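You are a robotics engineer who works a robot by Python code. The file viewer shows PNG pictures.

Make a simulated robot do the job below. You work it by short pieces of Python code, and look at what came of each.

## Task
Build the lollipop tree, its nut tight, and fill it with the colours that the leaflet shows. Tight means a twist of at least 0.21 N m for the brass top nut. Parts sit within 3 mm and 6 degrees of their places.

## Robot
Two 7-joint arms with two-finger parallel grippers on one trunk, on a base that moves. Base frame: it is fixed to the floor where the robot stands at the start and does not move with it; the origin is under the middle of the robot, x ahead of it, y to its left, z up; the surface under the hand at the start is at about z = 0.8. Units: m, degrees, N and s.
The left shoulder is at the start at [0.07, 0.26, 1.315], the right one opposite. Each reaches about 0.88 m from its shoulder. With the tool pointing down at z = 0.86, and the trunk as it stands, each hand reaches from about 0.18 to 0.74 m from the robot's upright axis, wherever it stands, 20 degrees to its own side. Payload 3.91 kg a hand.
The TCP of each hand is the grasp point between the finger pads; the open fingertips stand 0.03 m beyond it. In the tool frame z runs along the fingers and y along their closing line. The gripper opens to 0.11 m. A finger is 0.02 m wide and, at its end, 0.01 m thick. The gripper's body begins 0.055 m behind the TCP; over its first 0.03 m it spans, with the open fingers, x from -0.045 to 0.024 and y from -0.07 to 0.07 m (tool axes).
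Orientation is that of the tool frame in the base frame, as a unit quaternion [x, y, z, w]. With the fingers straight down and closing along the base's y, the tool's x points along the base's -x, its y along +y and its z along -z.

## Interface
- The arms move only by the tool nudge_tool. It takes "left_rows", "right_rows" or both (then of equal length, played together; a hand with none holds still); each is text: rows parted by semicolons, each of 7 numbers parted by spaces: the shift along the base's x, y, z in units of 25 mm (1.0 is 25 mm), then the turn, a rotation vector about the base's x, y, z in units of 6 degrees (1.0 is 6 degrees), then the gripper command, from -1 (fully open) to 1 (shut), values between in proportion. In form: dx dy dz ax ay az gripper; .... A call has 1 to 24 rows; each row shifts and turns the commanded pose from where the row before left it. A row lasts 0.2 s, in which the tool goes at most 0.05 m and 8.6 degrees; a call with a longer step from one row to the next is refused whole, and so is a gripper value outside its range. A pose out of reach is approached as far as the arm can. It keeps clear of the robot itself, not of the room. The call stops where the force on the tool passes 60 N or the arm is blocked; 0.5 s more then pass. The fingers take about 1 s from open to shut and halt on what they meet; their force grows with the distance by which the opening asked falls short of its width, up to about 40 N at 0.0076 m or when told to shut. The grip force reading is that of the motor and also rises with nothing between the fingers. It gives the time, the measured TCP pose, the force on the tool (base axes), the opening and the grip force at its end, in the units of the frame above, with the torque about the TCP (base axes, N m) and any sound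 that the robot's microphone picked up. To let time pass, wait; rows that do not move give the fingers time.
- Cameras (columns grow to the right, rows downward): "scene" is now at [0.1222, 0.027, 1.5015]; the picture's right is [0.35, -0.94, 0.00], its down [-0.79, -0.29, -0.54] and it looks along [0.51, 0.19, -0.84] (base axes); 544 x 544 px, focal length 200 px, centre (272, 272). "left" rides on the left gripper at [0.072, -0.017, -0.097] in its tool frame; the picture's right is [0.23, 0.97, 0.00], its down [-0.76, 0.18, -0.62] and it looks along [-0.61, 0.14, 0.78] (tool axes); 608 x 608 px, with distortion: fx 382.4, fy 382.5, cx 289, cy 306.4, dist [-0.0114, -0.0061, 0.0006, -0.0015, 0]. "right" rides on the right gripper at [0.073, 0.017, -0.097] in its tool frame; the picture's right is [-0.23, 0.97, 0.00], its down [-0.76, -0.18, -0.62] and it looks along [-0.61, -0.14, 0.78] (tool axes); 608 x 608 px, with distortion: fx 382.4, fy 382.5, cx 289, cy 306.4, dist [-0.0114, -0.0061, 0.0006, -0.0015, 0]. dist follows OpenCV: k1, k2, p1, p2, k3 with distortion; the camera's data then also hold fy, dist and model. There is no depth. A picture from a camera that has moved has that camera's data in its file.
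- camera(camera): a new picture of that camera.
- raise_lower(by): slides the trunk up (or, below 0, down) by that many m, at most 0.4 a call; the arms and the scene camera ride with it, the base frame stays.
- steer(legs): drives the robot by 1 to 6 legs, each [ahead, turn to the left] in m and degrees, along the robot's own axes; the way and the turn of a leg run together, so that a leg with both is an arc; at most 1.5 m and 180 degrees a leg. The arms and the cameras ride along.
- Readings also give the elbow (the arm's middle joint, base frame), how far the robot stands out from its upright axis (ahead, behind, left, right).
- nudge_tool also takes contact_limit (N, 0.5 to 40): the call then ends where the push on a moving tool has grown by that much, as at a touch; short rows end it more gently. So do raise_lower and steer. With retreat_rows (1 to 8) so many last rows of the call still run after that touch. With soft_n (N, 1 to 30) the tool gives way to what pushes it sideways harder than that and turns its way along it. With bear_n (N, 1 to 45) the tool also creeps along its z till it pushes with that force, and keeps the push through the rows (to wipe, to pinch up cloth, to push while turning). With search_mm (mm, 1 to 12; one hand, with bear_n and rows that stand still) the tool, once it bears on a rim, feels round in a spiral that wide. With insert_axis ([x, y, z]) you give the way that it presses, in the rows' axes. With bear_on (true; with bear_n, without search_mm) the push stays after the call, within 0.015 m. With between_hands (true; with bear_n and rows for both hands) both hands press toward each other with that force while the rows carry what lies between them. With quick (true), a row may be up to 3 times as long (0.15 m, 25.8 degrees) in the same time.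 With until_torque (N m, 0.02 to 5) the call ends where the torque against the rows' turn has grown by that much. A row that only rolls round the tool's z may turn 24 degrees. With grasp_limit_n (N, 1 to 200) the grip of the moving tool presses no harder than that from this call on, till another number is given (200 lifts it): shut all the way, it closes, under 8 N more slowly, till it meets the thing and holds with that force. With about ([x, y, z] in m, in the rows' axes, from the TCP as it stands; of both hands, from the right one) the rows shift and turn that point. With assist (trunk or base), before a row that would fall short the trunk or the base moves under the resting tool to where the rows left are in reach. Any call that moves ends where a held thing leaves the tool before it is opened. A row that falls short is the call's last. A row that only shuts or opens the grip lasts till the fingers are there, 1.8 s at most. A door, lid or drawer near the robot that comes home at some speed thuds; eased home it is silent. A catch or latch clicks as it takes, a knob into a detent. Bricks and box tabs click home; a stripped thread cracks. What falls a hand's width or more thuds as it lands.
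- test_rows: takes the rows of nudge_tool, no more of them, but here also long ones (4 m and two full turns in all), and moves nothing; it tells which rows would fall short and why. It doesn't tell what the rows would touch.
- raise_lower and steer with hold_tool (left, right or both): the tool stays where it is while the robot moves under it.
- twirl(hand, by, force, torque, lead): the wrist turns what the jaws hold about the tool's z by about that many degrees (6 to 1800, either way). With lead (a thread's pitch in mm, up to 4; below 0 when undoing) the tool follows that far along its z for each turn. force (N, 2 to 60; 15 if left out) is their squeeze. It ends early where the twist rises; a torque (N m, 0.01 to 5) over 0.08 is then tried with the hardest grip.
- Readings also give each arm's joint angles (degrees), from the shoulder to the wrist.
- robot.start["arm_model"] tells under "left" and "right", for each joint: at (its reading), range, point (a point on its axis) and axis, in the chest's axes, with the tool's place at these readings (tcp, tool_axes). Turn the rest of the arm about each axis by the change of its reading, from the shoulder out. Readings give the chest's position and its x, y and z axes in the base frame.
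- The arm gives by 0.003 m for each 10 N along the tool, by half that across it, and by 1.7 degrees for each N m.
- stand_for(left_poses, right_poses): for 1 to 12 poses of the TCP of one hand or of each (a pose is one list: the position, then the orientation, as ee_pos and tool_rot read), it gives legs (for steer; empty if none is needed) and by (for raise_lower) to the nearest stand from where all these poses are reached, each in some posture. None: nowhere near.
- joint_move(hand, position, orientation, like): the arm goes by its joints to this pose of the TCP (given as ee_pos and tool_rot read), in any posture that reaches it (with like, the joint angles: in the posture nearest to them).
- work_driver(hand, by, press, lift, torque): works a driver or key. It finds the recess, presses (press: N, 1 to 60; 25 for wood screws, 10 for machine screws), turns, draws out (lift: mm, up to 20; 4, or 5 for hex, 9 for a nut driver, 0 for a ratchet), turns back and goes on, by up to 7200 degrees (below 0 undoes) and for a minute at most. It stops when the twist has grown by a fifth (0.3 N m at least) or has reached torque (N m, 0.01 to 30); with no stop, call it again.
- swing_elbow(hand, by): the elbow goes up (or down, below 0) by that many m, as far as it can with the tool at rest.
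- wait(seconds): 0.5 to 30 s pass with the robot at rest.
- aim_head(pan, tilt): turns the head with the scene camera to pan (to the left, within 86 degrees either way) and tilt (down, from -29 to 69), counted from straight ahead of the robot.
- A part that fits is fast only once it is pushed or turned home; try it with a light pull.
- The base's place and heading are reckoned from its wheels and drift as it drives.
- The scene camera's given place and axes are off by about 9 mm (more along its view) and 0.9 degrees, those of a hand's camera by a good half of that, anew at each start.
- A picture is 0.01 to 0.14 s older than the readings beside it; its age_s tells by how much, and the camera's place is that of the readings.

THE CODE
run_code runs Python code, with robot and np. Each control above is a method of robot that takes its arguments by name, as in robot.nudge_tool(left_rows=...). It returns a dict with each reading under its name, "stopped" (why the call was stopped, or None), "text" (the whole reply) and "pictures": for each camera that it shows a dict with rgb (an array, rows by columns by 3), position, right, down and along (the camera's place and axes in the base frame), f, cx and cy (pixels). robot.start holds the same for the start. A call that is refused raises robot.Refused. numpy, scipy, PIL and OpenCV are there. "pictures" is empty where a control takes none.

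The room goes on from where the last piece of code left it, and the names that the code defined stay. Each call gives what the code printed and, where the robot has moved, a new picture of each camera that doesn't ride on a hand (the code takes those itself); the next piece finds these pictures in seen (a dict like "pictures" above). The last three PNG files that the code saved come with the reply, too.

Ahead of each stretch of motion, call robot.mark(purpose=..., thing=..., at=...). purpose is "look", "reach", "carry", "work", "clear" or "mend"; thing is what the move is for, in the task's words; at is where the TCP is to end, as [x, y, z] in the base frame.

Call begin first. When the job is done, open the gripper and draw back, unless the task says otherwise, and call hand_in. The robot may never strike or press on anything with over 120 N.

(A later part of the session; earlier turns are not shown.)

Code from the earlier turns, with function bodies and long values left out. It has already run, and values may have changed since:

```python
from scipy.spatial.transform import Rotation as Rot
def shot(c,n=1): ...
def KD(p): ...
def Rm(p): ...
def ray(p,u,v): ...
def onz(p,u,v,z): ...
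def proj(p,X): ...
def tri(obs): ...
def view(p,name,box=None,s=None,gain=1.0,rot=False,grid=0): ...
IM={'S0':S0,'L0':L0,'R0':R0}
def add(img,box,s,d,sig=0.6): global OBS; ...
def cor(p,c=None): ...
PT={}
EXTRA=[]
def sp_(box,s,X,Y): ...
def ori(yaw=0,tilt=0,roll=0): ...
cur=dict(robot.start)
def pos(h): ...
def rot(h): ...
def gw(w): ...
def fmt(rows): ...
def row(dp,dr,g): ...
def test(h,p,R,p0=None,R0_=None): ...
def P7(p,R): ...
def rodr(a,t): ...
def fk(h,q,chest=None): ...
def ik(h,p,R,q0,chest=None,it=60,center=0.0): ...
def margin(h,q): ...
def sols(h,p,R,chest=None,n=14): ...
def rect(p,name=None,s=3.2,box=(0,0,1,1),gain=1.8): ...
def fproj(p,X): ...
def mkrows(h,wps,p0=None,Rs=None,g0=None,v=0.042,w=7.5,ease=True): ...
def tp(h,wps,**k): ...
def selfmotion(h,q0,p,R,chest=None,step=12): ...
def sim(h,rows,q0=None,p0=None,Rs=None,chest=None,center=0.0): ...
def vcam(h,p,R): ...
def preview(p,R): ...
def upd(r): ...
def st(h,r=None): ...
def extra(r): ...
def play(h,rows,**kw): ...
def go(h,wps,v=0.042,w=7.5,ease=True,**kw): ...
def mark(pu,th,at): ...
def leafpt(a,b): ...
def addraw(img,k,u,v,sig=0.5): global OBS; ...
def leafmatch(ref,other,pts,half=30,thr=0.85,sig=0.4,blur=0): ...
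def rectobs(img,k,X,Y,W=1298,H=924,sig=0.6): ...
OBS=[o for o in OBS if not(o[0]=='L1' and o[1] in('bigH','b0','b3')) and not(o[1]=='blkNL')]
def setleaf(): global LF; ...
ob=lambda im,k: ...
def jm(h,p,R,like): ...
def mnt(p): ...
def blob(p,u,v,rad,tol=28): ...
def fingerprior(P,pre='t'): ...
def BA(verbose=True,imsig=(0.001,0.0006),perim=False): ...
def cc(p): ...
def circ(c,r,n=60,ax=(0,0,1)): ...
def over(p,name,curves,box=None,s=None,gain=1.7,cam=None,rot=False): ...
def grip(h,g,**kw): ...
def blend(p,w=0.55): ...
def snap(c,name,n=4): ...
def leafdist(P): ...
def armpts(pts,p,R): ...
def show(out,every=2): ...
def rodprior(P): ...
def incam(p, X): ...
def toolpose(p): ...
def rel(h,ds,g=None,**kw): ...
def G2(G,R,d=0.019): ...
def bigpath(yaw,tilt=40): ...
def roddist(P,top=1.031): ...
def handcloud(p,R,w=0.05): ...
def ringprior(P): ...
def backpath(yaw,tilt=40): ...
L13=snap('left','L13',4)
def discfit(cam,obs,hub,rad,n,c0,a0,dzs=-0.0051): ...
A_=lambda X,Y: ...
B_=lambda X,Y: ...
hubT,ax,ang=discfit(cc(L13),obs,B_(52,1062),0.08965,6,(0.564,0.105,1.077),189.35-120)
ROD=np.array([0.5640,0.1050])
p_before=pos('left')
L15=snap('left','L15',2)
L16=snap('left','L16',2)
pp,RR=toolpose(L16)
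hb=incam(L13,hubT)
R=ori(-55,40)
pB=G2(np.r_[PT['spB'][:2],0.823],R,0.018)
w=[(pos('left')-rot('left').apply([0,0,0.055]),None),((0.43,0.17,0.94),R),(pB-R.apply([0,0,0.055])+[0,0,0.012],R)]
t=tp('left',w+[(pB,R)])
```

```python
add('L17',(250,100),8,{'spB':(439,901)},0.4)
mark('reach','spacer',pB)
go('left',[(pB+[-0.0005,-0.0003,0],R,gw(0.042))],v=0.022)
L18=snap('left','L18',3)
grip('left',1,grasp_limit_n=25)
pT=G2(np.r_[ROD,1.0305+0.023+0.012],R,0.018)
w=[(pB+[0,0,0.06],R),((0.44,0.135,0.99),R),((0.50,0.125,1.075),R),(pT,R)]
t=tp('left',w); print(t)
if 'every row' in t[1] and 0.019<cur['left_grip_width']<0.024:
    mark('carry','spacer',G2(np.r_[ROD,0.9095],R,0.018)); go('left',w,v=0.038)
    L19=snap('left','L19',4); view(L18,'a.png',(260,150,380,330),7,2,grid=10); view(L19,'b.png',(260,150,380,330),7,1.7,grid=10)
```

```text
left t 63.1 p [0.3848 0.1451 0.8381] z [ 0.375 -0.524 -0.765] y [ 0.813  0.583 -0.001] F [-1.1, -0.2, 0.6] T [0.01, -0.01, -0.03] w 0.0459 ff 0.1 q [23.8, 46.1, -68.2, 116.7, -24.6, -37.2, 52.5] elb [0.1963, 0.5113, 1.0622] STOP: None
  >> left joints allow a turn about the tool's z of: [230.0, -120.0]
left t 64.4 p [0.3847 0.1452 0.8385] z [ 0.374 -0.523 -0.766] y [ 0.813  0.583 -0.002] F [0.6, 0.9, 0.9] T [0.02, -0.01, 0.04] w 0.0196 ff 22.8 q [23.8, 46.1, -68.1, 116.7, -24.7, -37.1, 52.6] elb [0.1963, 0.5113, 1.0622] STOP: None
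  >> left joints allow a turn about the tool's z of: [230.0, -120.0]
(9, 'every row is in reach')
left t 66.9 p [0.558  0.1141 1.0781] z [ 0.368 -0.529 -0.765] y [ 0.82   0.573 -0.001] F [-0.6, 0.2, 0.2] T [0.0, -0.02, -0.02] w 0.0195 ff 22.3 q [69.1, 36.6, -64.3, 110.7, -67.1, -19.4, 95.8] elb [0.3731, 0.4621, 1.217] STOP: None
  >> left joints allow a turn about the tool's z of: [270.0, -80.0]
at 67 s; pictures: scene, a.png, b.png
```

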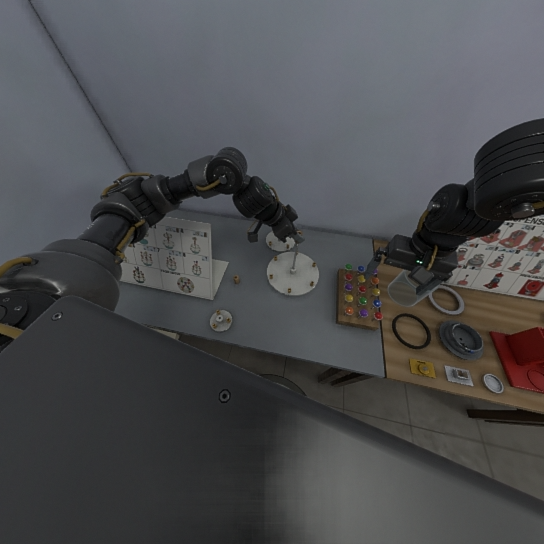

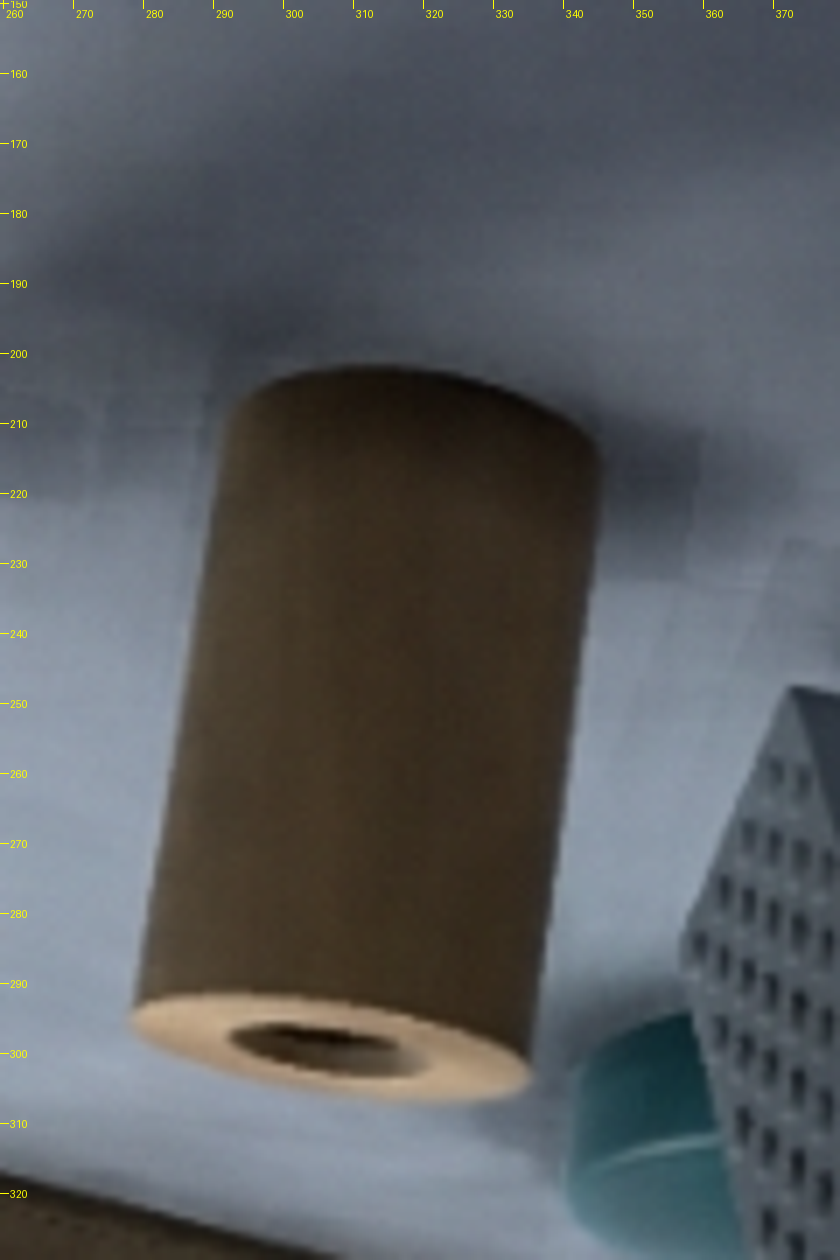

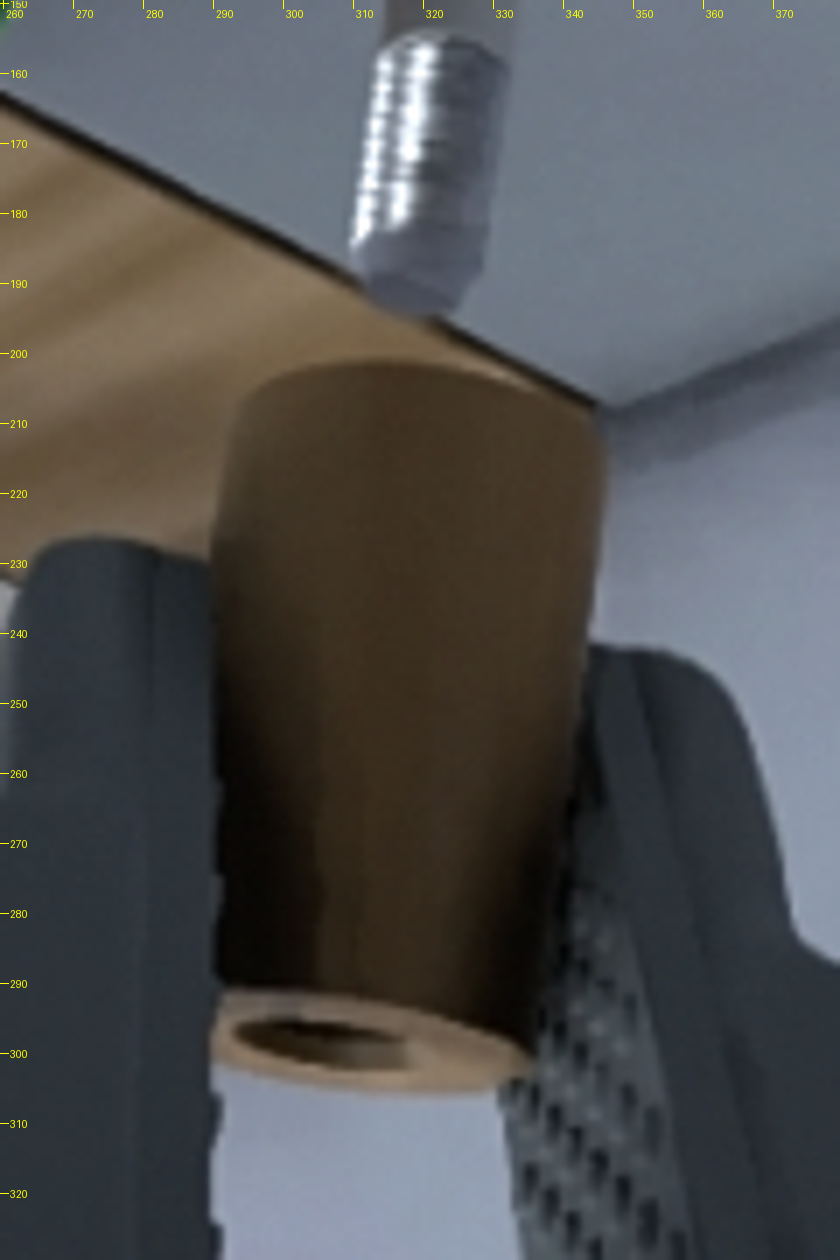

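```python
add('L18',(260,150),7,{'spB':(329,1050)},0.4); add('L19',(260,150),7,{'rodT':(408,293)},0.4)
BA(['spB','rodT'],imsig=(0.0008,0.0005),perim=True)
sT=incam(L18,PT['spB']); up=toolpose(L18)[1].inv().apply([0,0,1]); print(sT); sT[1]=0.0002
pp,RR=toolpose(L19); bot=pp+RR.apply(sT-0.034*up); d=PT['rodT']-bot; print('d',d)
r=rel('left',[(d[0],d[1],-0.004),(0,0,-0.006),(0,0,-0.016),(0,0,-0.02)],contact_limit=5)
```

```text
scene [ 1.23  0.17 -0.61] [ -2.5  -1.8 -14.5] sd [0.15 0.18 0.09] [2.8 2.1 1.5]
left [-0.62 -0.33  0.02] [ -7.   -1.9 -12.3] sd [0.07 0.08 0.05] [0.4 0.7 0.5]
right [-0.08 -0.02 -0.36] [ 1.   1.7 -2.6] sd [0.26 0.21 0.14] [1.9 2.1 1.6]
rms 0.19 [('L6', 'm1', array([1.2, 0.8]))]
L0 own [ 0.2  0.2 -0.2] [-0.01  0.02 -0.  ] tcp-cam [ 0.7 -0.  -0.7]
L1 own [-0.7  0.   0.6] [-0.   -0.05  0.01] tcp-cam [ 0.   0.1 -0.2]
L10 own [ 0.  -0.1  0.1] [-0.01  0.   -0.  ] tcp-cam [0.8 0.3 0. ]
L17 own [ 0.4  0.4 -0.1] [-0.    0.01  0.  ] tcp-cam [-0.1 -0.3  0.3]
L18 own [-0.6 -0.4 -0.7] [ 0.01 -0.01 -0.  ] tcp-cam [-0.6  0.6  0.2]
L19 own [ 0.6  0.8 -0.3] [0.01 0.02 0.  ] tcp-cam [-0.2  0.6 -0.4]
L2 own [ 0.2 -0.1  0.2] [-0.02  0.02 -0.01] tcp-cam [ 0.  -0.1 -0.6]
L3 own [0.4 0.  1. ] [-0.02  0.   -0.  ] tcp-cam [0.1 0.3 0.3]
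L5 own [-0.  -0.3 -0.8] [ 0.06 -0.03 -0.03] tcp-cam [-0.8 -0.1  0.2]
L6 own [-0.6 -0.6  0.2] [-0.01  0.01  0.01] tcp-cam [-0.6  0.4 -0.7]
R0 own [0. 0. 0.] [-0. -0. -0.] tcp-cam [0.5 0.3 0.1]
spB [0.3905 0.1358 0.8348] [0.6 0.8 0.8]
rodT [0.5631 0.1051 1.031 ] [0.8 0.7 0.8]
[-0.0062 -0.      0.0083]
d [-0.0015 -0.001  -0.0107]
left t 69.4 p [0.5567 0.1155 1.0318] z [ 0.368 -0.529 -0.765] y [ 0.82   0.573 -0.001] F [0.8, 2.1, 0.0] T [0.02, -0.03, 0.0] w 0.0195 ff 22.4 q [63.2, 36.6, -65.4, 108.6, -61.8, -22.7, 89.2] elb [0.3607, 0.4621, 1.1848] STOP: None
  >> left joints allow a turn about the tool's z of: [270.0, -90.0]
at 69 s; pictures: scene
```

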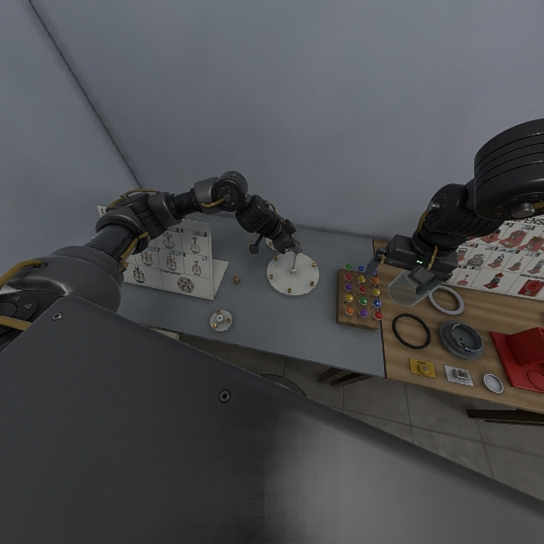

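```python
r=rel('left',[(0.0002,0.0006,-0.008)]+[(0,0,-0.018)]*5)
r=rel('left',[(0,0,-0.008),(0,0,-0.009)],contact_limit=5)
L20=snap('left','L20',2); view(L20,'a.png',(0,60,608,400),2,2,grid=20)
pp,RR=toolpose(L20); print('spacer top',pp+RR.apply(sT))
Mh=PT['midH']; ROD=PT['rodT'][:2].copy()
def tierdist(P,tiers):
    P=np.atleast_2d(P); r=np.linalg.norm(P[:,:2]-ROD,axis=1)
    return np.min([np.hypot(np.maximum(0,r-rad),np.maximum(0,np.maximum(P[:,2]-z1,z0-P[:,2]))) for rad,z0,z1 in tiers],axis=0)
T1=[(0.102,0.857,0.882),(0.004,0.8,1.031),(0.011,0.8,0.921)]
def midpath(yaw):
    R=ori(yaw,40); p=G2(np.r_[Mh[:2],0.8245],R)
    return [(pos('left')-rot('left').apply([0,0,0.055]),None),((0.58,0.205,0.975),ori(-45,40)),((0.67,0.245,0.94),ori(yaw-8,40)),(p-R.apply([0,0,0.055])+[0,0,0.01],R),(p,R)]
for yaw in (-20,-26):
    print(yaw,tp('left',midpath(yaw)))
    for q,e,pts,p,R in sim('left',mkrows('left',midpath(yaw))):
        A,Hn=armpts(pts,p,R); print(p.round(3),q.round(0),'arm-leaf %.3f hand-leaf %.3f hand-tree %.3f arm-tree %.3f'%(leafdist(A).min(),leafdist(Hn).min(),tierdist(handcloud(p,R),T1).min(),tierdist(A,T1).min()),round(e,4))
```

```text
left t 70.9 p [0.5572 0.113  0.9328] z [ 0.368 -0.529 -0.765] y [ 0.82   0.573 -0.001] F [-0.3, 0.9, 0.0] T [0.0, 0.02, 0.0] w 0.0195 ff 22.5 q [52.9, 35.6, -69.0, 99.6, -47.8, -24.4, 72.7] elb [0.333, 0.456, 1.1307] STOP: None
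  >> left joints allow a turn about the tool's z of: [270.0, -110.0]
left t 72.2 p [0.5565 0.1135 0.9251] z [ 0.367 -0.527 -0.766] y [0.821 0.572 0.   ] F [0.9, 0.0, 0.2] T [-0.01, -0.02, 0.01] w 0.0195 ff 22.5 q [51.9, 35.4, -69.1, 98.6, -46.7, -24.4, 71.2] elb [0.3331, 0.4546, 1.1262] STOP: stopped in row 2 (left hand): the force on the tool changed by as much as was asked; the commanded pose now lies on the row's line, as far along as the tool got
  >> left joints allow a turn about the tool's z of: [270.0, -110.0] | stopped in row 2 (left hand): the force on the tool changed by as much as was asked; the commanded pose now lies on the row's line, as far along as the tool got
spacer top [0.5626 0.1048 0.9231]
-20 (10, 'every row is in reach')
[0.549 0.124 0.941] [ 53.  38. -68. 102. -49. -25.  74.] arm-leaf 0.114 hand-leaf 0.125 hand-tree 0.014 arm-tree 0.065 0.0002
[0.54  0.147 0.968] [ 54.  42. -67. 108. -52. -24.  79.] arm-leaf 0.128 hand-leaf 0.098 hand-tree 0.025 arm-tree 0.089 0.0
[0.563 0.18  0.972] [ 55.  44. -66. 105. -51. -23.  80.] arm-leaf 0.118 hand-leaf 0.075 hand-tree 0.028 arm-tree 0.109 0.0
[0.588 0.209 0.972] [ 55.  45. -65. 101. -50. -23.  80.] arm-leaf 0.102 hand-leaf 0.064 hand-tree 0.056 arm-tree 0.131 0.0
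[0.623 0.224 0.958] [ 55.  43. -64.  94. -48. -24.  80.] arm-leaf 0.087 hand-leaf 0.079 hand-tree 0.047 arm-tree 0.138 0.0
[0.658 0.24  0.945] [ 55.  40. -64.  86. -45. -26.  79.] arm-leaf 0.078 hand-leaf 0.101 hand-tree 0.042 arm-tree 0.133 0.0
[0.687 0.243 0.92 ] [ 55.  36. -65.  77. -40. -27.  78.] arm-leaf 0.058 hand-leaf 0.130 hand-tree 0.052 arm-tree 0.118 0.0
[0.713 0.239 0.889] [ 54.  30. -66.  67. -35. -26.  75.] arm-leaf 0.042 hand-leaf 0.164 hand-tree 0.033 arm-tree 0.102 0.0
[0.735 0.231 0.856] [ 55.  24. -68.  54. -30. -20.  70.] arm-leaf 0.046 hand-leaf 0.199 hand-tree 0.023 arm-tree 0.093 0.0
[0.745 0.227 0.839] [ 55.  21. -69.  45. -28. -16.  67.] arm-leaf 0.055 hand-leaf 0.217 hand-tree 0.020 arm-tree 0.093 0.0
-26 (10, 'every row is in reach')
[0.549 0.124 0.941] [ 53.  38. -68. 102. -49. -25.  74.] arm-leaf 0.114 hand-leaf 0.125 hand-tree 0.014 arm-tree 0.065 0.0002
[0.54  0.147 0.968] [ 54.  42. -67. 108. -52. -24.  79.] arm-leaf 0.128 hand-leaf 0.098 hand-tree 0.025 arm-tree 0.089 0.0
[0.563 0.18  0.972] [ 55.  44. -66. 105. -51. -23.  80.] arm-leaf 0.118 hand-leaf 0.075 hand-tree 0.028 arm-tree 0.109 0.0
[0.589 0.209 0.972] [ 55.  45. -65. 101. -50. -22.  80.] arm-leaf 0.101 hand-leaf 0.064 hand-tree 0.056 arm-tree 0.131 0.0
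[0.624 0.224 0.958] [ 55.  43. -65.  93. -48. -22.  77.] arm-leaf 0.085 hand-leaf 0.082 hand-tree 0.047 arm-tree 0.138 0.0
[0.659 0.24  0.944] [ 56.  40. -65.  84. -45. -20.  75.] arm-leaf 0.077 hand-leaf 0.107 hand-tree 0.041 arm-tree 0.135 0.0
[0.688 0.244 0.92 ] [ 56.  36. -65.  75. -41. -20.  72.] arm-leaf 0.057 hand-leaf 0.137 hand-tree 0.051 arm-tree 0.123 0.0
[0.715 0.243 0.889] [ 55.  31. -66.  64. -36. -20.  70.] arm-leaf 0.038 hand-leaf 0.169 hand-tree 0.040 arm-tree 0.110 0.0
[0.735 0.233 0.856] [ 56.  24. -68.  50. -32. -14.  65.] arm-leaf 0.041 hand-leaf 0.204 hand-tree 0.027 arm-tree 0.100 0.0
[0.746 0.228 0.839] [ 56.  20. -69.  41. -30. -10.  62.] arm-leaf 0.050 hand-leaf 0.222 hand-tree 0.025 arm-tree 0.099 0.0
at 72 s; pictures: scene, a.png
```

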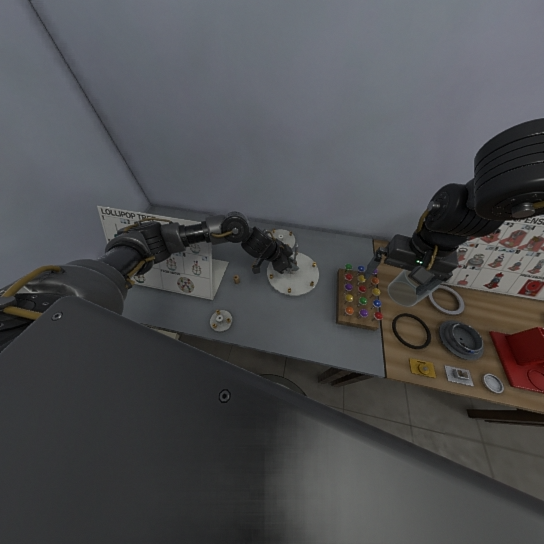

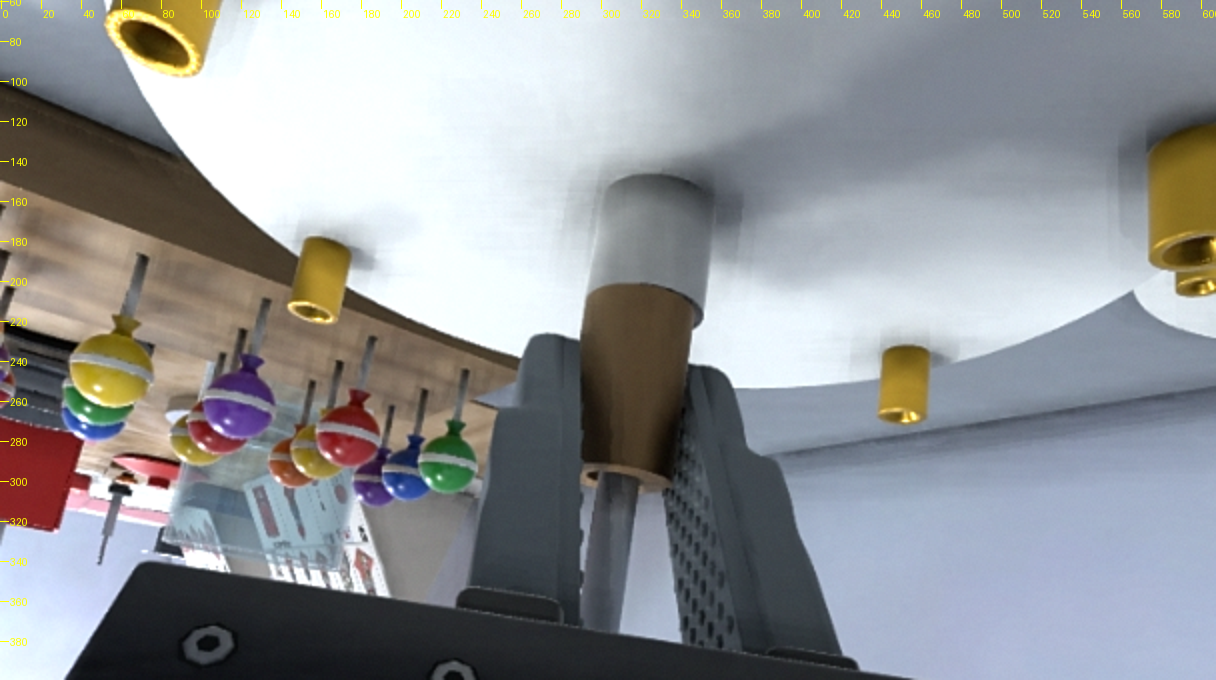

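```python
mp=midpath(-20); o=sim('left',mkrows('left',mp[:1])); qa,_,_,pa,Ra=o[-1]
for q,pts in selfmotion('left',qa,pa,Ra,step=10)[::2]:
    oo=sim('left',mkrows('left',mp[1:],p0=pa,Rs=Ra),q0=q,p0=pa,Rs=Ra)
    print(q.round(0),pts[3].round(3),'-> end',oo[-1][0].round(0),'min leaf %.3f'%min(leafdist(armpts(x[2],x[3],x[4])[0]).min() for x in oo),'err %.3f'%max(x[1] for x in oo),'margin',round(min(margin('left',x[0]) for x in oo)))
```

```text
[ 34.  26. -25. 105. -83. -35.  69.] [0.287 0.413 1.048] -> end [ 45.  14. -32.  44. -31. -31.  36.] min leaf 0.028 err 0.000 margin 2
[ 39.  33. -39. 106. -72. -31.  72.] [0.297 0.448 1.08 ] -> end [ 48.  17. -44.  44. -31. -26.  46.] min leaf 0.035 err 0.000 margin 13
[ 46.  38. -53. 107. -62. -27.  75.] [0.309 0.473 1.116] -> end [ 51.  19. -56.  44. -30. -21.  57.] min leaf 0.035 err 0.000 margin 23
[ 54.  41. -67. 108. -52. -24.  79.] [0.323 0.489 1.153] -> end [ 55.  21. -69.  45. -28. -16.  67.] min leaf 0.041 err 0.000 margin 32
[ 63.  43. -82. 109. -43. -22.  82.] [0.338 0.497 1.191] -> end [ 59.  21. -82.  46. -25. -12.  78.] min leaf 0.050 err 0.000 margin 36
[ 73.  43. -97. 110. -34. -20.  86.] [0.353 0.496 1.228] -> end [ 64.  21. -96.  47. -22.  -9.  89.] min leaf 0.058 err 0.000 margin 36
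[  82.   41. -111.  110.  -25.  -19.   89.] [0.369 0.489 1.265] -> end [  68.   20. -109.   48.  -17.   -6.  100.] min leaf 0.068 err 0.000 margin 35
[  90.   38. -125.  110.  -15.  -18.   93.] [0.385 0.472 1.303] -> end [  71.   19. -122.   48.  -12.   -4.  110.] min leaf 0.077 err 0.000 margin 21
[  97.   33. -139.  110.   -5.  -17.   97.] [0.401 0.446 1.338] -> end [  75.   16. -134.   49.   -7.   -3.  120.] min leaf 0.085 err 0.000 margin 7
at 72 s; pictures: none, as the robot has not moved
```

```python
mp=midpath(-20)
mark('clear','spacer',mp[0][0]); grip('left',gw(0.05)); go('left',mp[:1])
mark('reach','middle tier',mp[-1][0])
r=upd(robot.swing_elbow(hand='left',by=0.16)); st('left'); extra(r)
oo=sim('left',mkrows('left',mp[1:])); cl=[round(float(leafdist(armpts(x[2],x[3],x[4])[0]).min()),3) for x in oo]; print(cl,max(x[1] for x in oo))
if min(cl)>0.074:
    go('left',mp[1:-1],v=0.035)
    L21=snap('left','L21',4); over(L21,'a.png',[circ(Mh,.012)]+[circ(PT['m%d'%i],.0058,20) for i in range(4)],(120,60,500,330),4)
```

```text
left t 72.9 p [0.5565 0.1135 0.9248] z [ 0.367 -0.527 -0.766] y [0.821 0.572 0.   ] F [-0.9, 0.1, -0.8] T [-0.01, 0.0, 0.0] w 0.0494 ff 0.0 q [51.9, 35.4, -69.1, 98.6, -46.6, -24.4, 71.2] elb [0.3331, 0.4546, 1.1262] STOP: None
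  >> left joints allow a turn about the tool's z of: [270.0, -110.0]
left t 73.8 p [0.5365 0.1441 0.9672] z [ 0.369 -0.527 -0.765] y [0.82  0.572 0.001] F [1.1, -0.4, -0.2] T [0.02, 0.01, -0.02] w 0.0494 ff 0.1 q [54.1, 41.5, -66.6, 108.2, -52.3, -23.9, 78.3] elb [0.3202, 0.4901, 1.1535] STOP: None
  >> left joints allow a turn about the tool's z of: [260.0, -100.0]
left t 75.8 p [0.536  0.1439 0.9669] z [ 0.368 -0.529 -0.765] y [ 0.821  0.571 -0.   ] F [1.1, 0.9, 0.8] T [0.03, 0.0, -0.03] w 0.0494 ff 0.0 q [93.1, 36.3, -130.4, 110.4, -11.8, -17.1, 94.6] elb [0.3906, 0.4658, 1.3151] STOP: None
[0.136, 0.118, 0.102, 0.092, 0.09, 0.091, 0.086, 0.08, 0.08] 9.45710906214241e-05
left t 77.9 p [0.7114 0.2404 0.8897] z [ 0.604 -0.221 -0.766] y [ 0.342  0.94  -0.001] F [0.0, 0.4, -1.2] T [0.01, 0.0, 0.01] w 0.0494 ff 0.0 q [78.0, 29.2, -117.8, 70.2, -17.5, -14.3, 109.2] elb [0.4038, 0.421, 1.2314] STOP: None
  >> left joints allow a turn about the tool's z of: [300.0, -220.0]
at 78 s; pictures: scene, a.png
```

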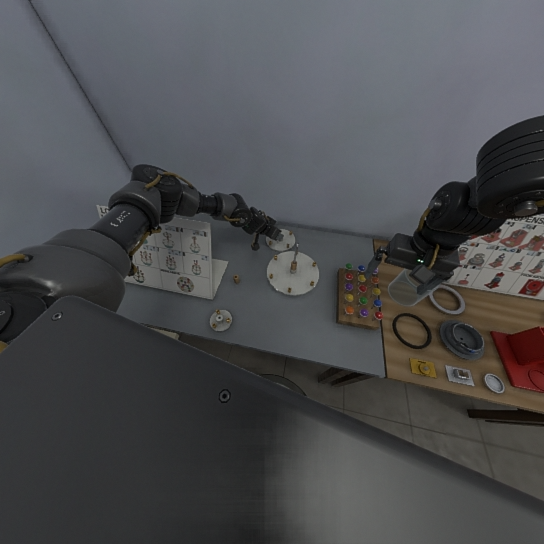

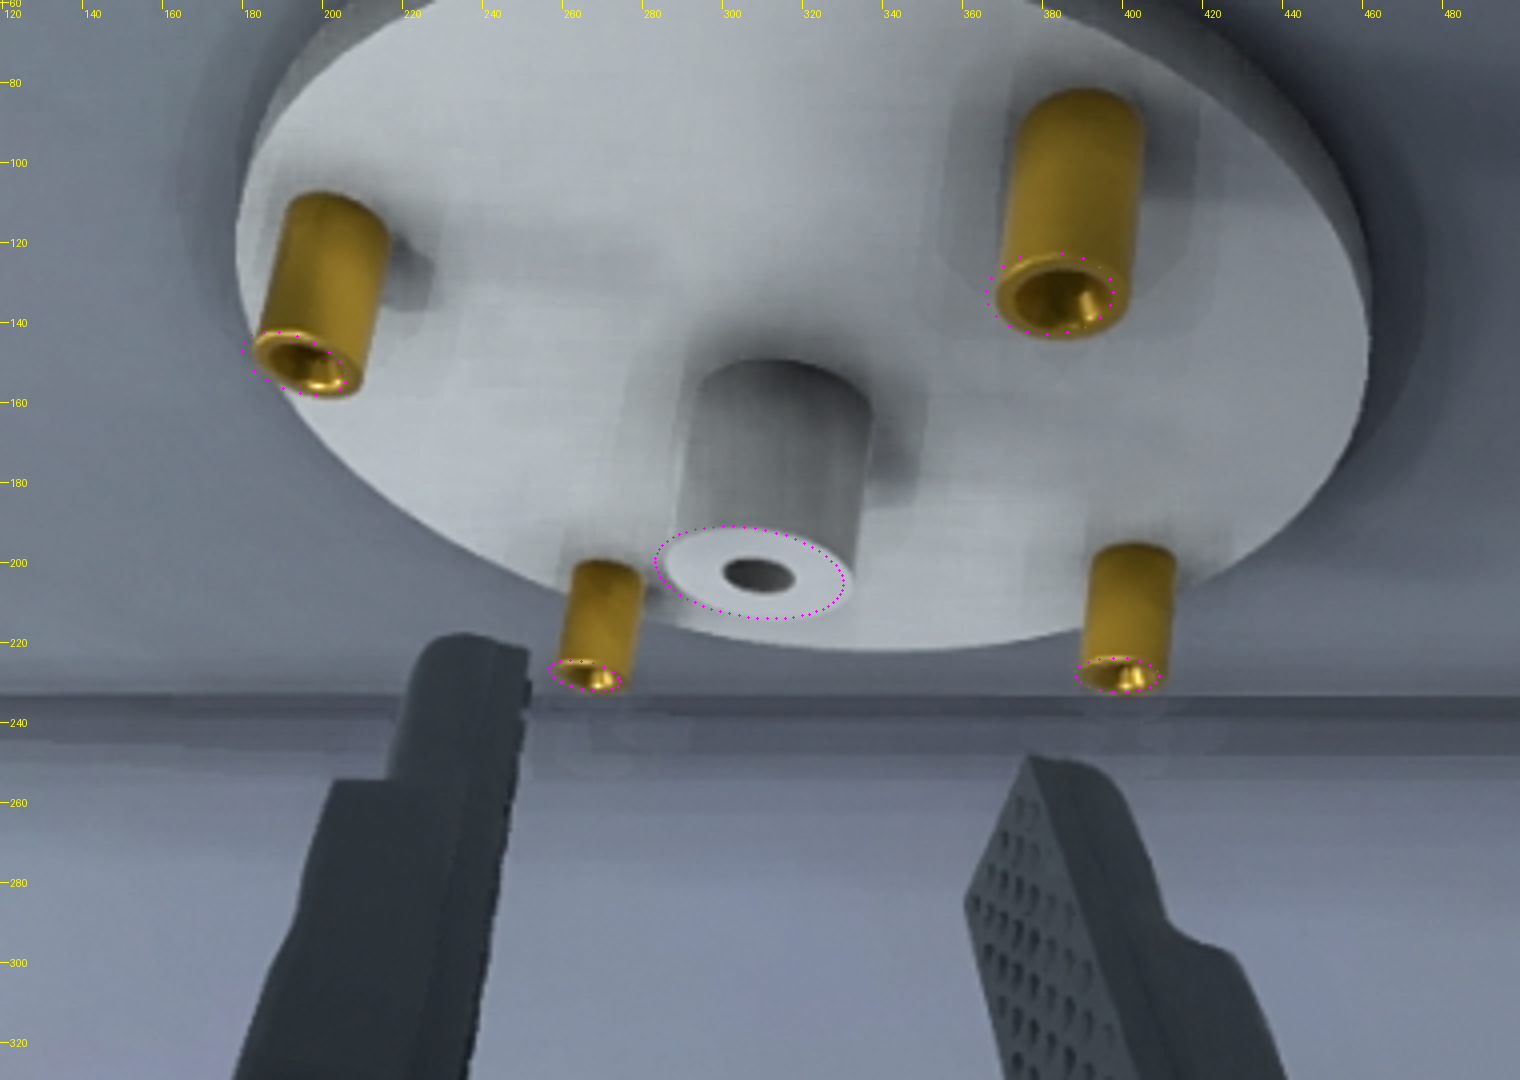

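```python
add('L21',(120,60),4,{'midH':(759,575),'m0':(309,365),'m1':(596,676),'m2':(1123,675),'m3':(1062,297)},0.4)
BA(['midH','rodT','smallH','spA'],imsig=(0.0008,0.0005)); Mh=PT['midH']; RM=np.mean([np.linalg.norm((PT['m%d'%i]-Mh)[:2]) for i in range(4)]); print(RM,np.degrees(np.arctan2(*(PT['m2']-Mh)[1::-1])))
R=ori(-20,40); p=G2(np.r_[Mh[:2],0.8248],R)
r=go('left',[(p,R,gw(0.042))],v=0.02,contact_limit=5)
if r['stopped'] is None: grip('left',1,grasp_limit_n=200)
L22=snap('left','L22',2); view(L22,'a.png',(0,60,608,400),2,2,grid=20)
```

```text
scene [ 1.24  0.12 -0.65] [ -1.8  -1.8 -14.4] sd [0.15 0.18 0.09] [2.8 2.1 1.5]
left [-0.62 -0.26  0.01] [ -7.3  -1.9 -12.4] sd [0.06 0.07 0.05] [0.4 0.7 0.5]
right [-0.1   0.02 -0.39] [ 1.   1.8 -2.2] sd [0.26 0.21 0.14] [1.9 2.1 1.5]
rms 0.19 [('L6', 'm1', array([1.3, 0.7]))]
midH [0.7571 0.2233 0.8294] [0.7 0.5 0.8]
rodT [0.5634 0.1052 1.0309] [0.8 0.7 0.8]
smallH [0.2999 0.2943 0.8293] [0.9 1.1 0.8]
spA [0.4741 0.3148 0.8344] [0.6 0.4 0.8]
0.05887480783838895 54.64480622673368
left t 80.9 p [0.747  0.2247 0.8413] z [ 0.607 -0.22  -0.763] y [0.343 0.939 0.002] F [0.9, 0.1, 1.1] T [0.0, 0.05, 0.04] w 0.0427 ff 0.1 q [70.9, 19.3, -118.0, 48.6, -13.6, -4.9, 107.1] elb [0.4104, 0.359, 1.1848] STOP: None
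  >> left joints allow a turn about the tool's z of: [300.0, -340.0]
left t 81.8 p [0.7473 0.2248 0.8413] z [ 0.606 -0.22  -0.765] y [0.343 0.939 0.002] F [-1.1, -0.2, 0.3] T [-0.14, -0.04, -0.01] w 0.0227 ff 40.1 q [70.9, 19.2, -118.0, 48.4, -13.8, -4.9, 107.0] elb [0.4129, 0.3604, 1.1821] STOP: None
  >> left joints allow a turn about the tool's z of: [300.0, -340.0]
at 82 s; pictures: scene, a.png
```

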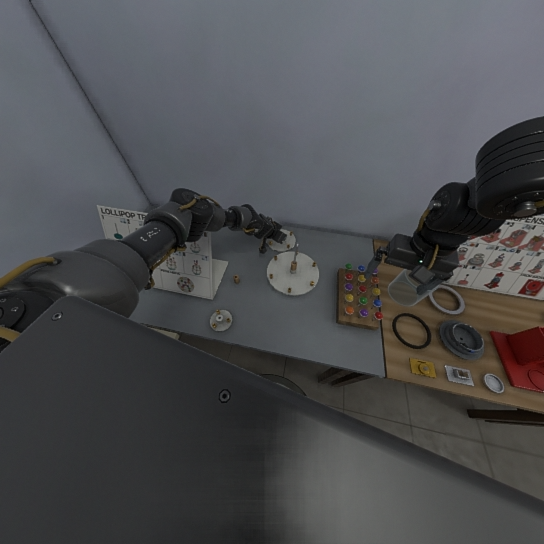

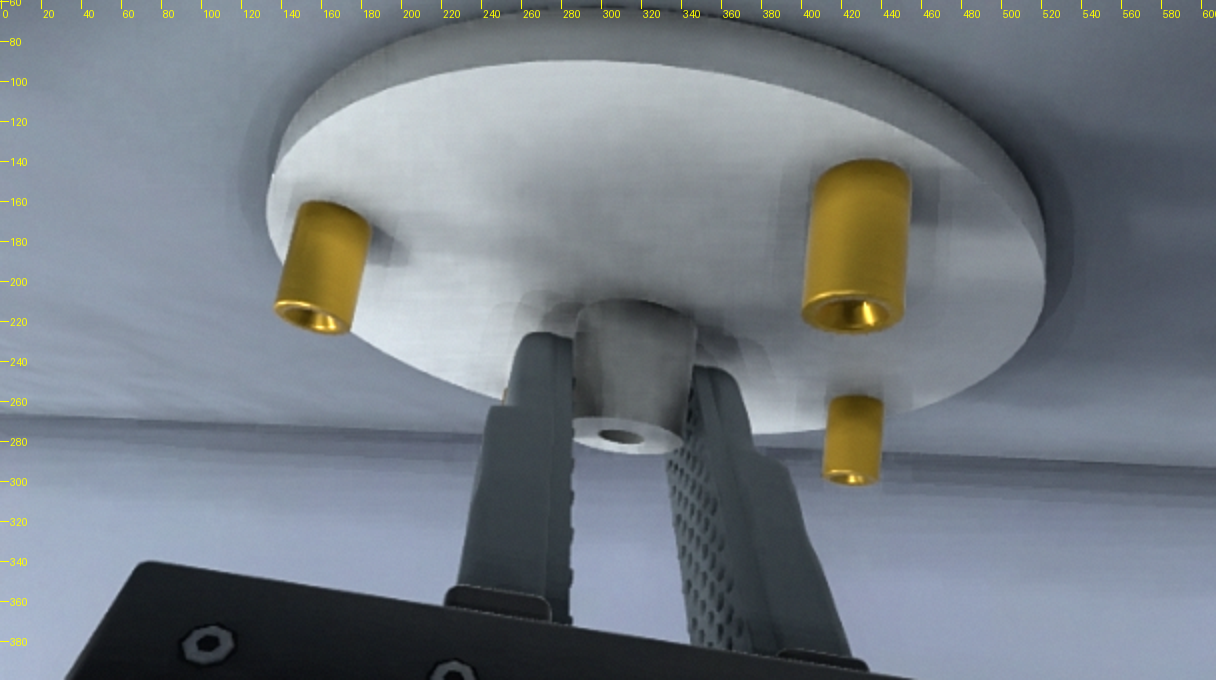

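```python
ROD=PT['rodT'][:2].copy(); R=ori(-20.4,40)
w=[(pos('left')+[0,0,0.05],R),(G2((0.71,0.205,0.99),R),R),(G2((0.66,0.175,1.075),R),R),(G2((0.60,0.13,1.08),R),R),(G2(np.r_[ROD,1.068],R),R)]
t=tp('left',w); print(t); ok='every row' in t[1]
for q,e,pts,p,R_ in sim('left',mkrows('left',w,v=0.035)):
    G=p+R_.apply([0,0,0.019]); D=np.vstack([circ(G-[0,0,0.025],rr) for rr in(0.001,0.02,0.04,0.06,0.072)]); A,Hn=armpts(pts,p,R_)
    c_=(tierdist(D,T1).min(),leafdist(A).min(),leafdist(Hn).min(),tierdist(handcloud(p,R_,0.024),T1).min()); print(G.round(3),q.round(0),np.round(c_,3)); ok&=c_[0]>0.011 and c_[1]>0.07
if ok:
    mark('carry','middle tier',G2(np.r_[ROD,0.947],R)); go('left',w,v=0.035)
    L23=snap('left','L23',4); view(L23,'a.png',(120,0,480,320),4,1.8,grid=10)
```

```text
(11, 'every row is in reach')
[0.759 0.221 0.843] [  73.   20. -118.   52.  -15.   -6.  108.] [0.066 0.083 0.211 0.029]
[0.759 0.221 0.877] [  77.   23. -117.   58.  -18.   -8.  109.] [0.053 0.1   0.196 0.029]
[0.746 0.216 0.907] [  81.   26. -117.   67.  -22.  -12.  111.] [0.04  0.117 0.174 0.039]
[0.733 0.212 0.937] [  84.   29. -116.   75.  -25.  -16.  113.] [0.04  0.139 0.153 0.064]
[0.72  0.208 0.967] [  88.   31. -115.   82.  -29.  -18.  116.] [0.062 0.162 0.135 0.08 ]
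[0.706 0.203 0.997] [  91.   32. -114.   88.  -33.  -20.  119.] [0.09  0.177 0.12  0.075]
[0.69  0.193 1.024] [  94.   33. -113.   93.  -37.  -22.  124.] [0.078 0.193 0.114 0.066]
[0.674 0.183 1.052] [  97.   34. -112.   99.  -41.  -23.  128.] [0.059 0.209 0.116 0.073]
[0.656 0.172 1.075] [ 100.   33. -111.  103.  -46.  -25.  134.] [0.043 0.224 0.128 0.088]
[0.63  0.152 1.078] [ 101.   32. -110.  109.  -49.  -28.  140.] [0.022 0.235 0.147 0.065]
[0.603 0.132 1.08 ] [ 102.   29. -110.  114.  -53.  -31.  148.] [0.024 0.249 0.17  0.043]
[0.577 0.114 1.072] [ 102.   26. -111.  118.  -56.  -35.  156.] [0.016 0.262 0.19  0.027]
[0.563 0.105 1.068] [ 102.   24. -111.  120.  -58.  -37.  160.] [0.012 0.269 0.196 0.024]
left t 84.9 p [0.5517 0.1103 1.0823] z [ 0.598 -0.223 -0.77 ] y [0.349 0.937 0.   ] F [-0.9, 0.0, -1.7] T [-0.04, 0.0, 0.02] w 0.0227 ff 40.1 q [102.4, 24.0, -112.4, 120.5, -56.9, -36.6, 159.9] elb [0.4224, 0.3883, 1.3837] STOP: None
  >> left joints allow a turn about the tool's z of: [340.0, -10.0]
at 85 s; pictures: scene, a.png
```

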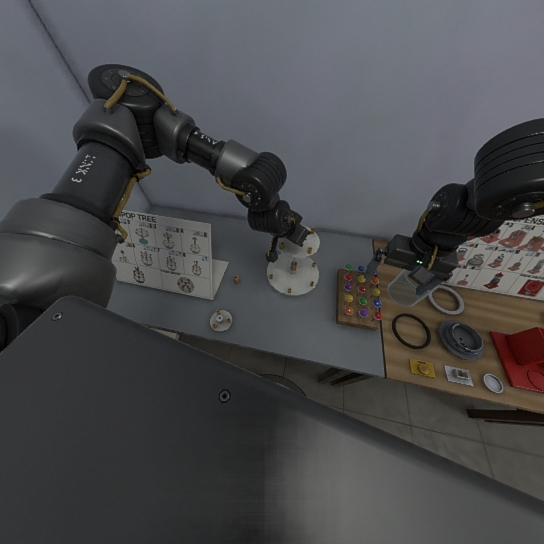

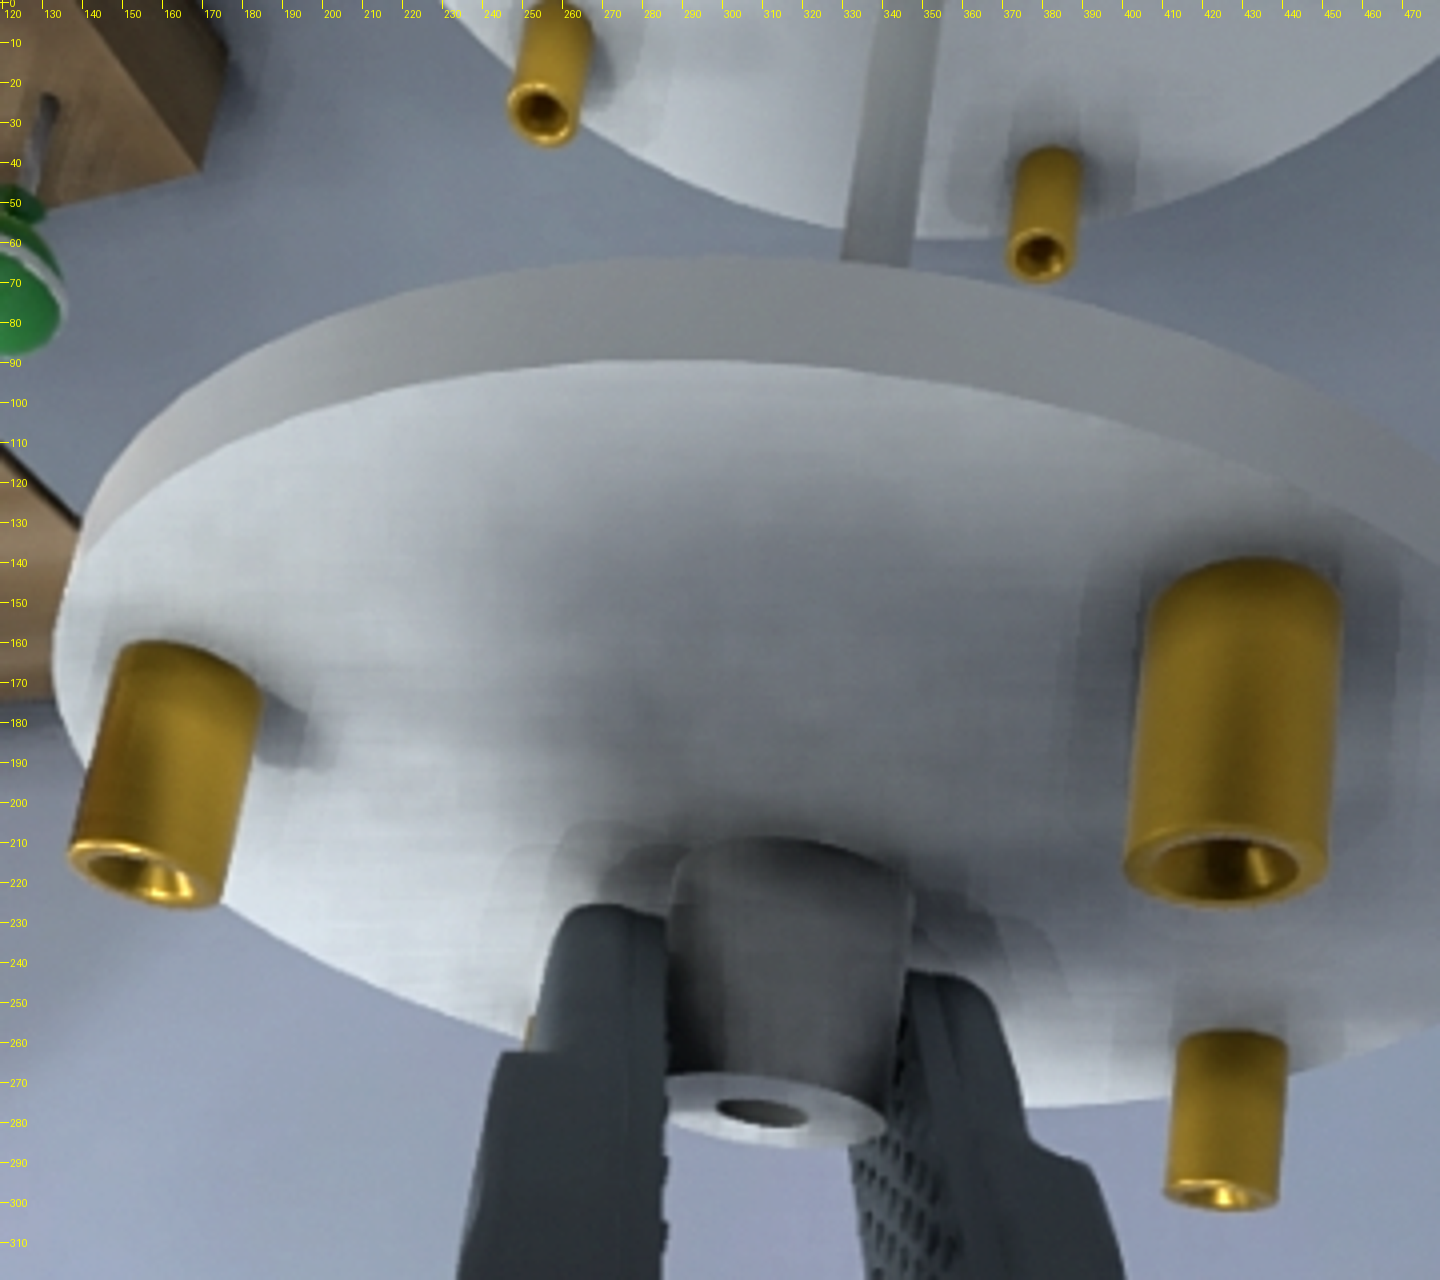

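```python
add('L23',(120,0),4,{'B5':(543,111),'B0':(1041,254),'rodX1':(876,255),'blkFL':(202,171),'blkFLb':(229,58)},0.5)
add('L20',(0,60),2,{'B5':(902,415),'B4':(313,312),'B3':(157,42),'blkFL':(472,403)},0.8)
OBS=[o for o in OBS if not(o[0]=='L20' and o[1]=='blkFL')]
add('L20',(0,60),2,{'l10':(112,367),'l20':(240,404),'l30':(348,435),'l40':(448,464)},0.8)
for i in range(6): PT['B%d'%i]=np.r_[ROD+0.08965*np.array([np.cos(np.radians(9.2+60*i)),np.sin(np.radians(9.2+60*i))]),0.882]
PT['rodX1']=np.r_[ROD,0.98]
def treeprior(P):
    r=[]; c=P['rodT'][:2]
    for pre,n,rad in (('B',6,0.08965),('M',4,0.0589),('S',3,0.030)):
        ii=[i for i in range(n) if pre+str(i) in P]
        if not ii: continue
        z=np.array([complex(*(P[pre+str(i)][:2]-c))*np.exp(-2j*np.pi*i/n) for i in ii]); d=z-z.mean(); zz=np.array([P[pre+str(i)][2] for i in ii])
        r+=[d.real/0.0003,d.imag/0.0003,[(abs(z.mean())-rad)/0.0004],(zz-zz.mean())/0.0005]
    for k in P:
        if k.startswith('rodX'): r.append((P[k][:2]-c)/0.0002)
    return np.concatenate(r)
EXTRA[:]=[fingerprior,rodprior,ringprior,treeprior]
BA(['rodT','B0','B5'],imsig=(0.0008,0.0005)); print(IM['L23']['own'],'big angle',np.degrees(np.arctan2(*(PT['B0']-PT['rodT'])[1::-1])))
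A_=lambda X,Y:sp_((120,0),4,X,Y)
hubT,ax,ang=discfit(cc(L23),{0:A_(145,875),2:A_(1221,1196),3:A_(1225,869)},A_(762,1112),0.0589,4,(0.563,0.105,1.072),234.2)
bot=hubT-ax*0.029; d=PT['rodT']-bot; print(d, incam(L23,hubT))
```

```text
scene [ 1.26  0.12 -0.64] [ -1.9  -1.5 -14. ] sd [0.15 0.18 0.08] [2.7 2.1 1.4]
left [-0.64 -0.26  0.03] [ -7.4  -2.1 -12.3] sd [0.06 0.06 0.05] [0.4 0.7 0.4]
right [-0.09  0.02 -0.38] [ 1.1  1.7 -2.2] sd [0.25 0.2  0.14] [1.8 2.  1.5]
rms 7.29 [('L20', 'B5', array([-152.6,   -0.7])), ('L6', 'm1', array([1.3, 0.7]))]
rodT [0.5632 0.1053 1.0309] [0.5 0.5 0.8]
B0 [0.6514 0.1197 0.882 ] [0.7 0.6 0.9]
B5 [0.6198 0.0361 0.882 ] [0.7 0.6 0.9]
[-0.0005  0.      0.0002  0.      0.0007  0.0004] big angle 9.233526707217584
hub top [0.5616 0.1065 1.0713] tilt [0.3  0.82] angle 233.49 res [-0.1  0.1 -0.1  0.1 -0.   0.   0.1 -0.1]
[ 0.002  -0.0013 -0.0114] [-0.001   0.0002  0.0157]
at 85 s; pictures: none, as the robot has not moved
```

```python
OBS=[o for o in OBS if not(o[0]=='L20' and o[1]=='B5')]; add('L20',(0,60),2,{'B0':(902,415)},0.8)
pp,RR=toolpose(L23); dr=np.radians([-0.2,-0.65,0.7]); bot2=pp+Rot.from_rotvec(dr).apply(bot-pp); d=PT['rodT']-bot2; print(d)
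rows=[row([d[0],d[1],-0.004],dr,1)]+[row([0,0,z],np.zeros(3),1) for z in(-0.006,-0.016,-0.02)]
r=play('left',rows,contact_limit=6)
L24=snap('left','L24',2); view(L24,'a.png',(120,0,480,380),3,1.8,grid=20)
```

```text
[ 0.0015 -0.0013 -0.0115]
left t 87.3 p [0.5532 0.1089 1.0368] z [ 0.615 -0.217 -0.758] y [0.337 0.941 0.003] F [0.4, -0.8, -2.0] T [-0.01, -0.02, -0.01] w 0.0227 ff 40.1 q [95.8, 23.8, -113.8, 117.8, -52.9, -43.3, 155.4] elb [0.4267, 0.389, 1.3443] STOP: None
  >> left joints allow a turn about the tool's z of: [330.0, -20.0]
at 87 s; pictures: scene, a.png
```

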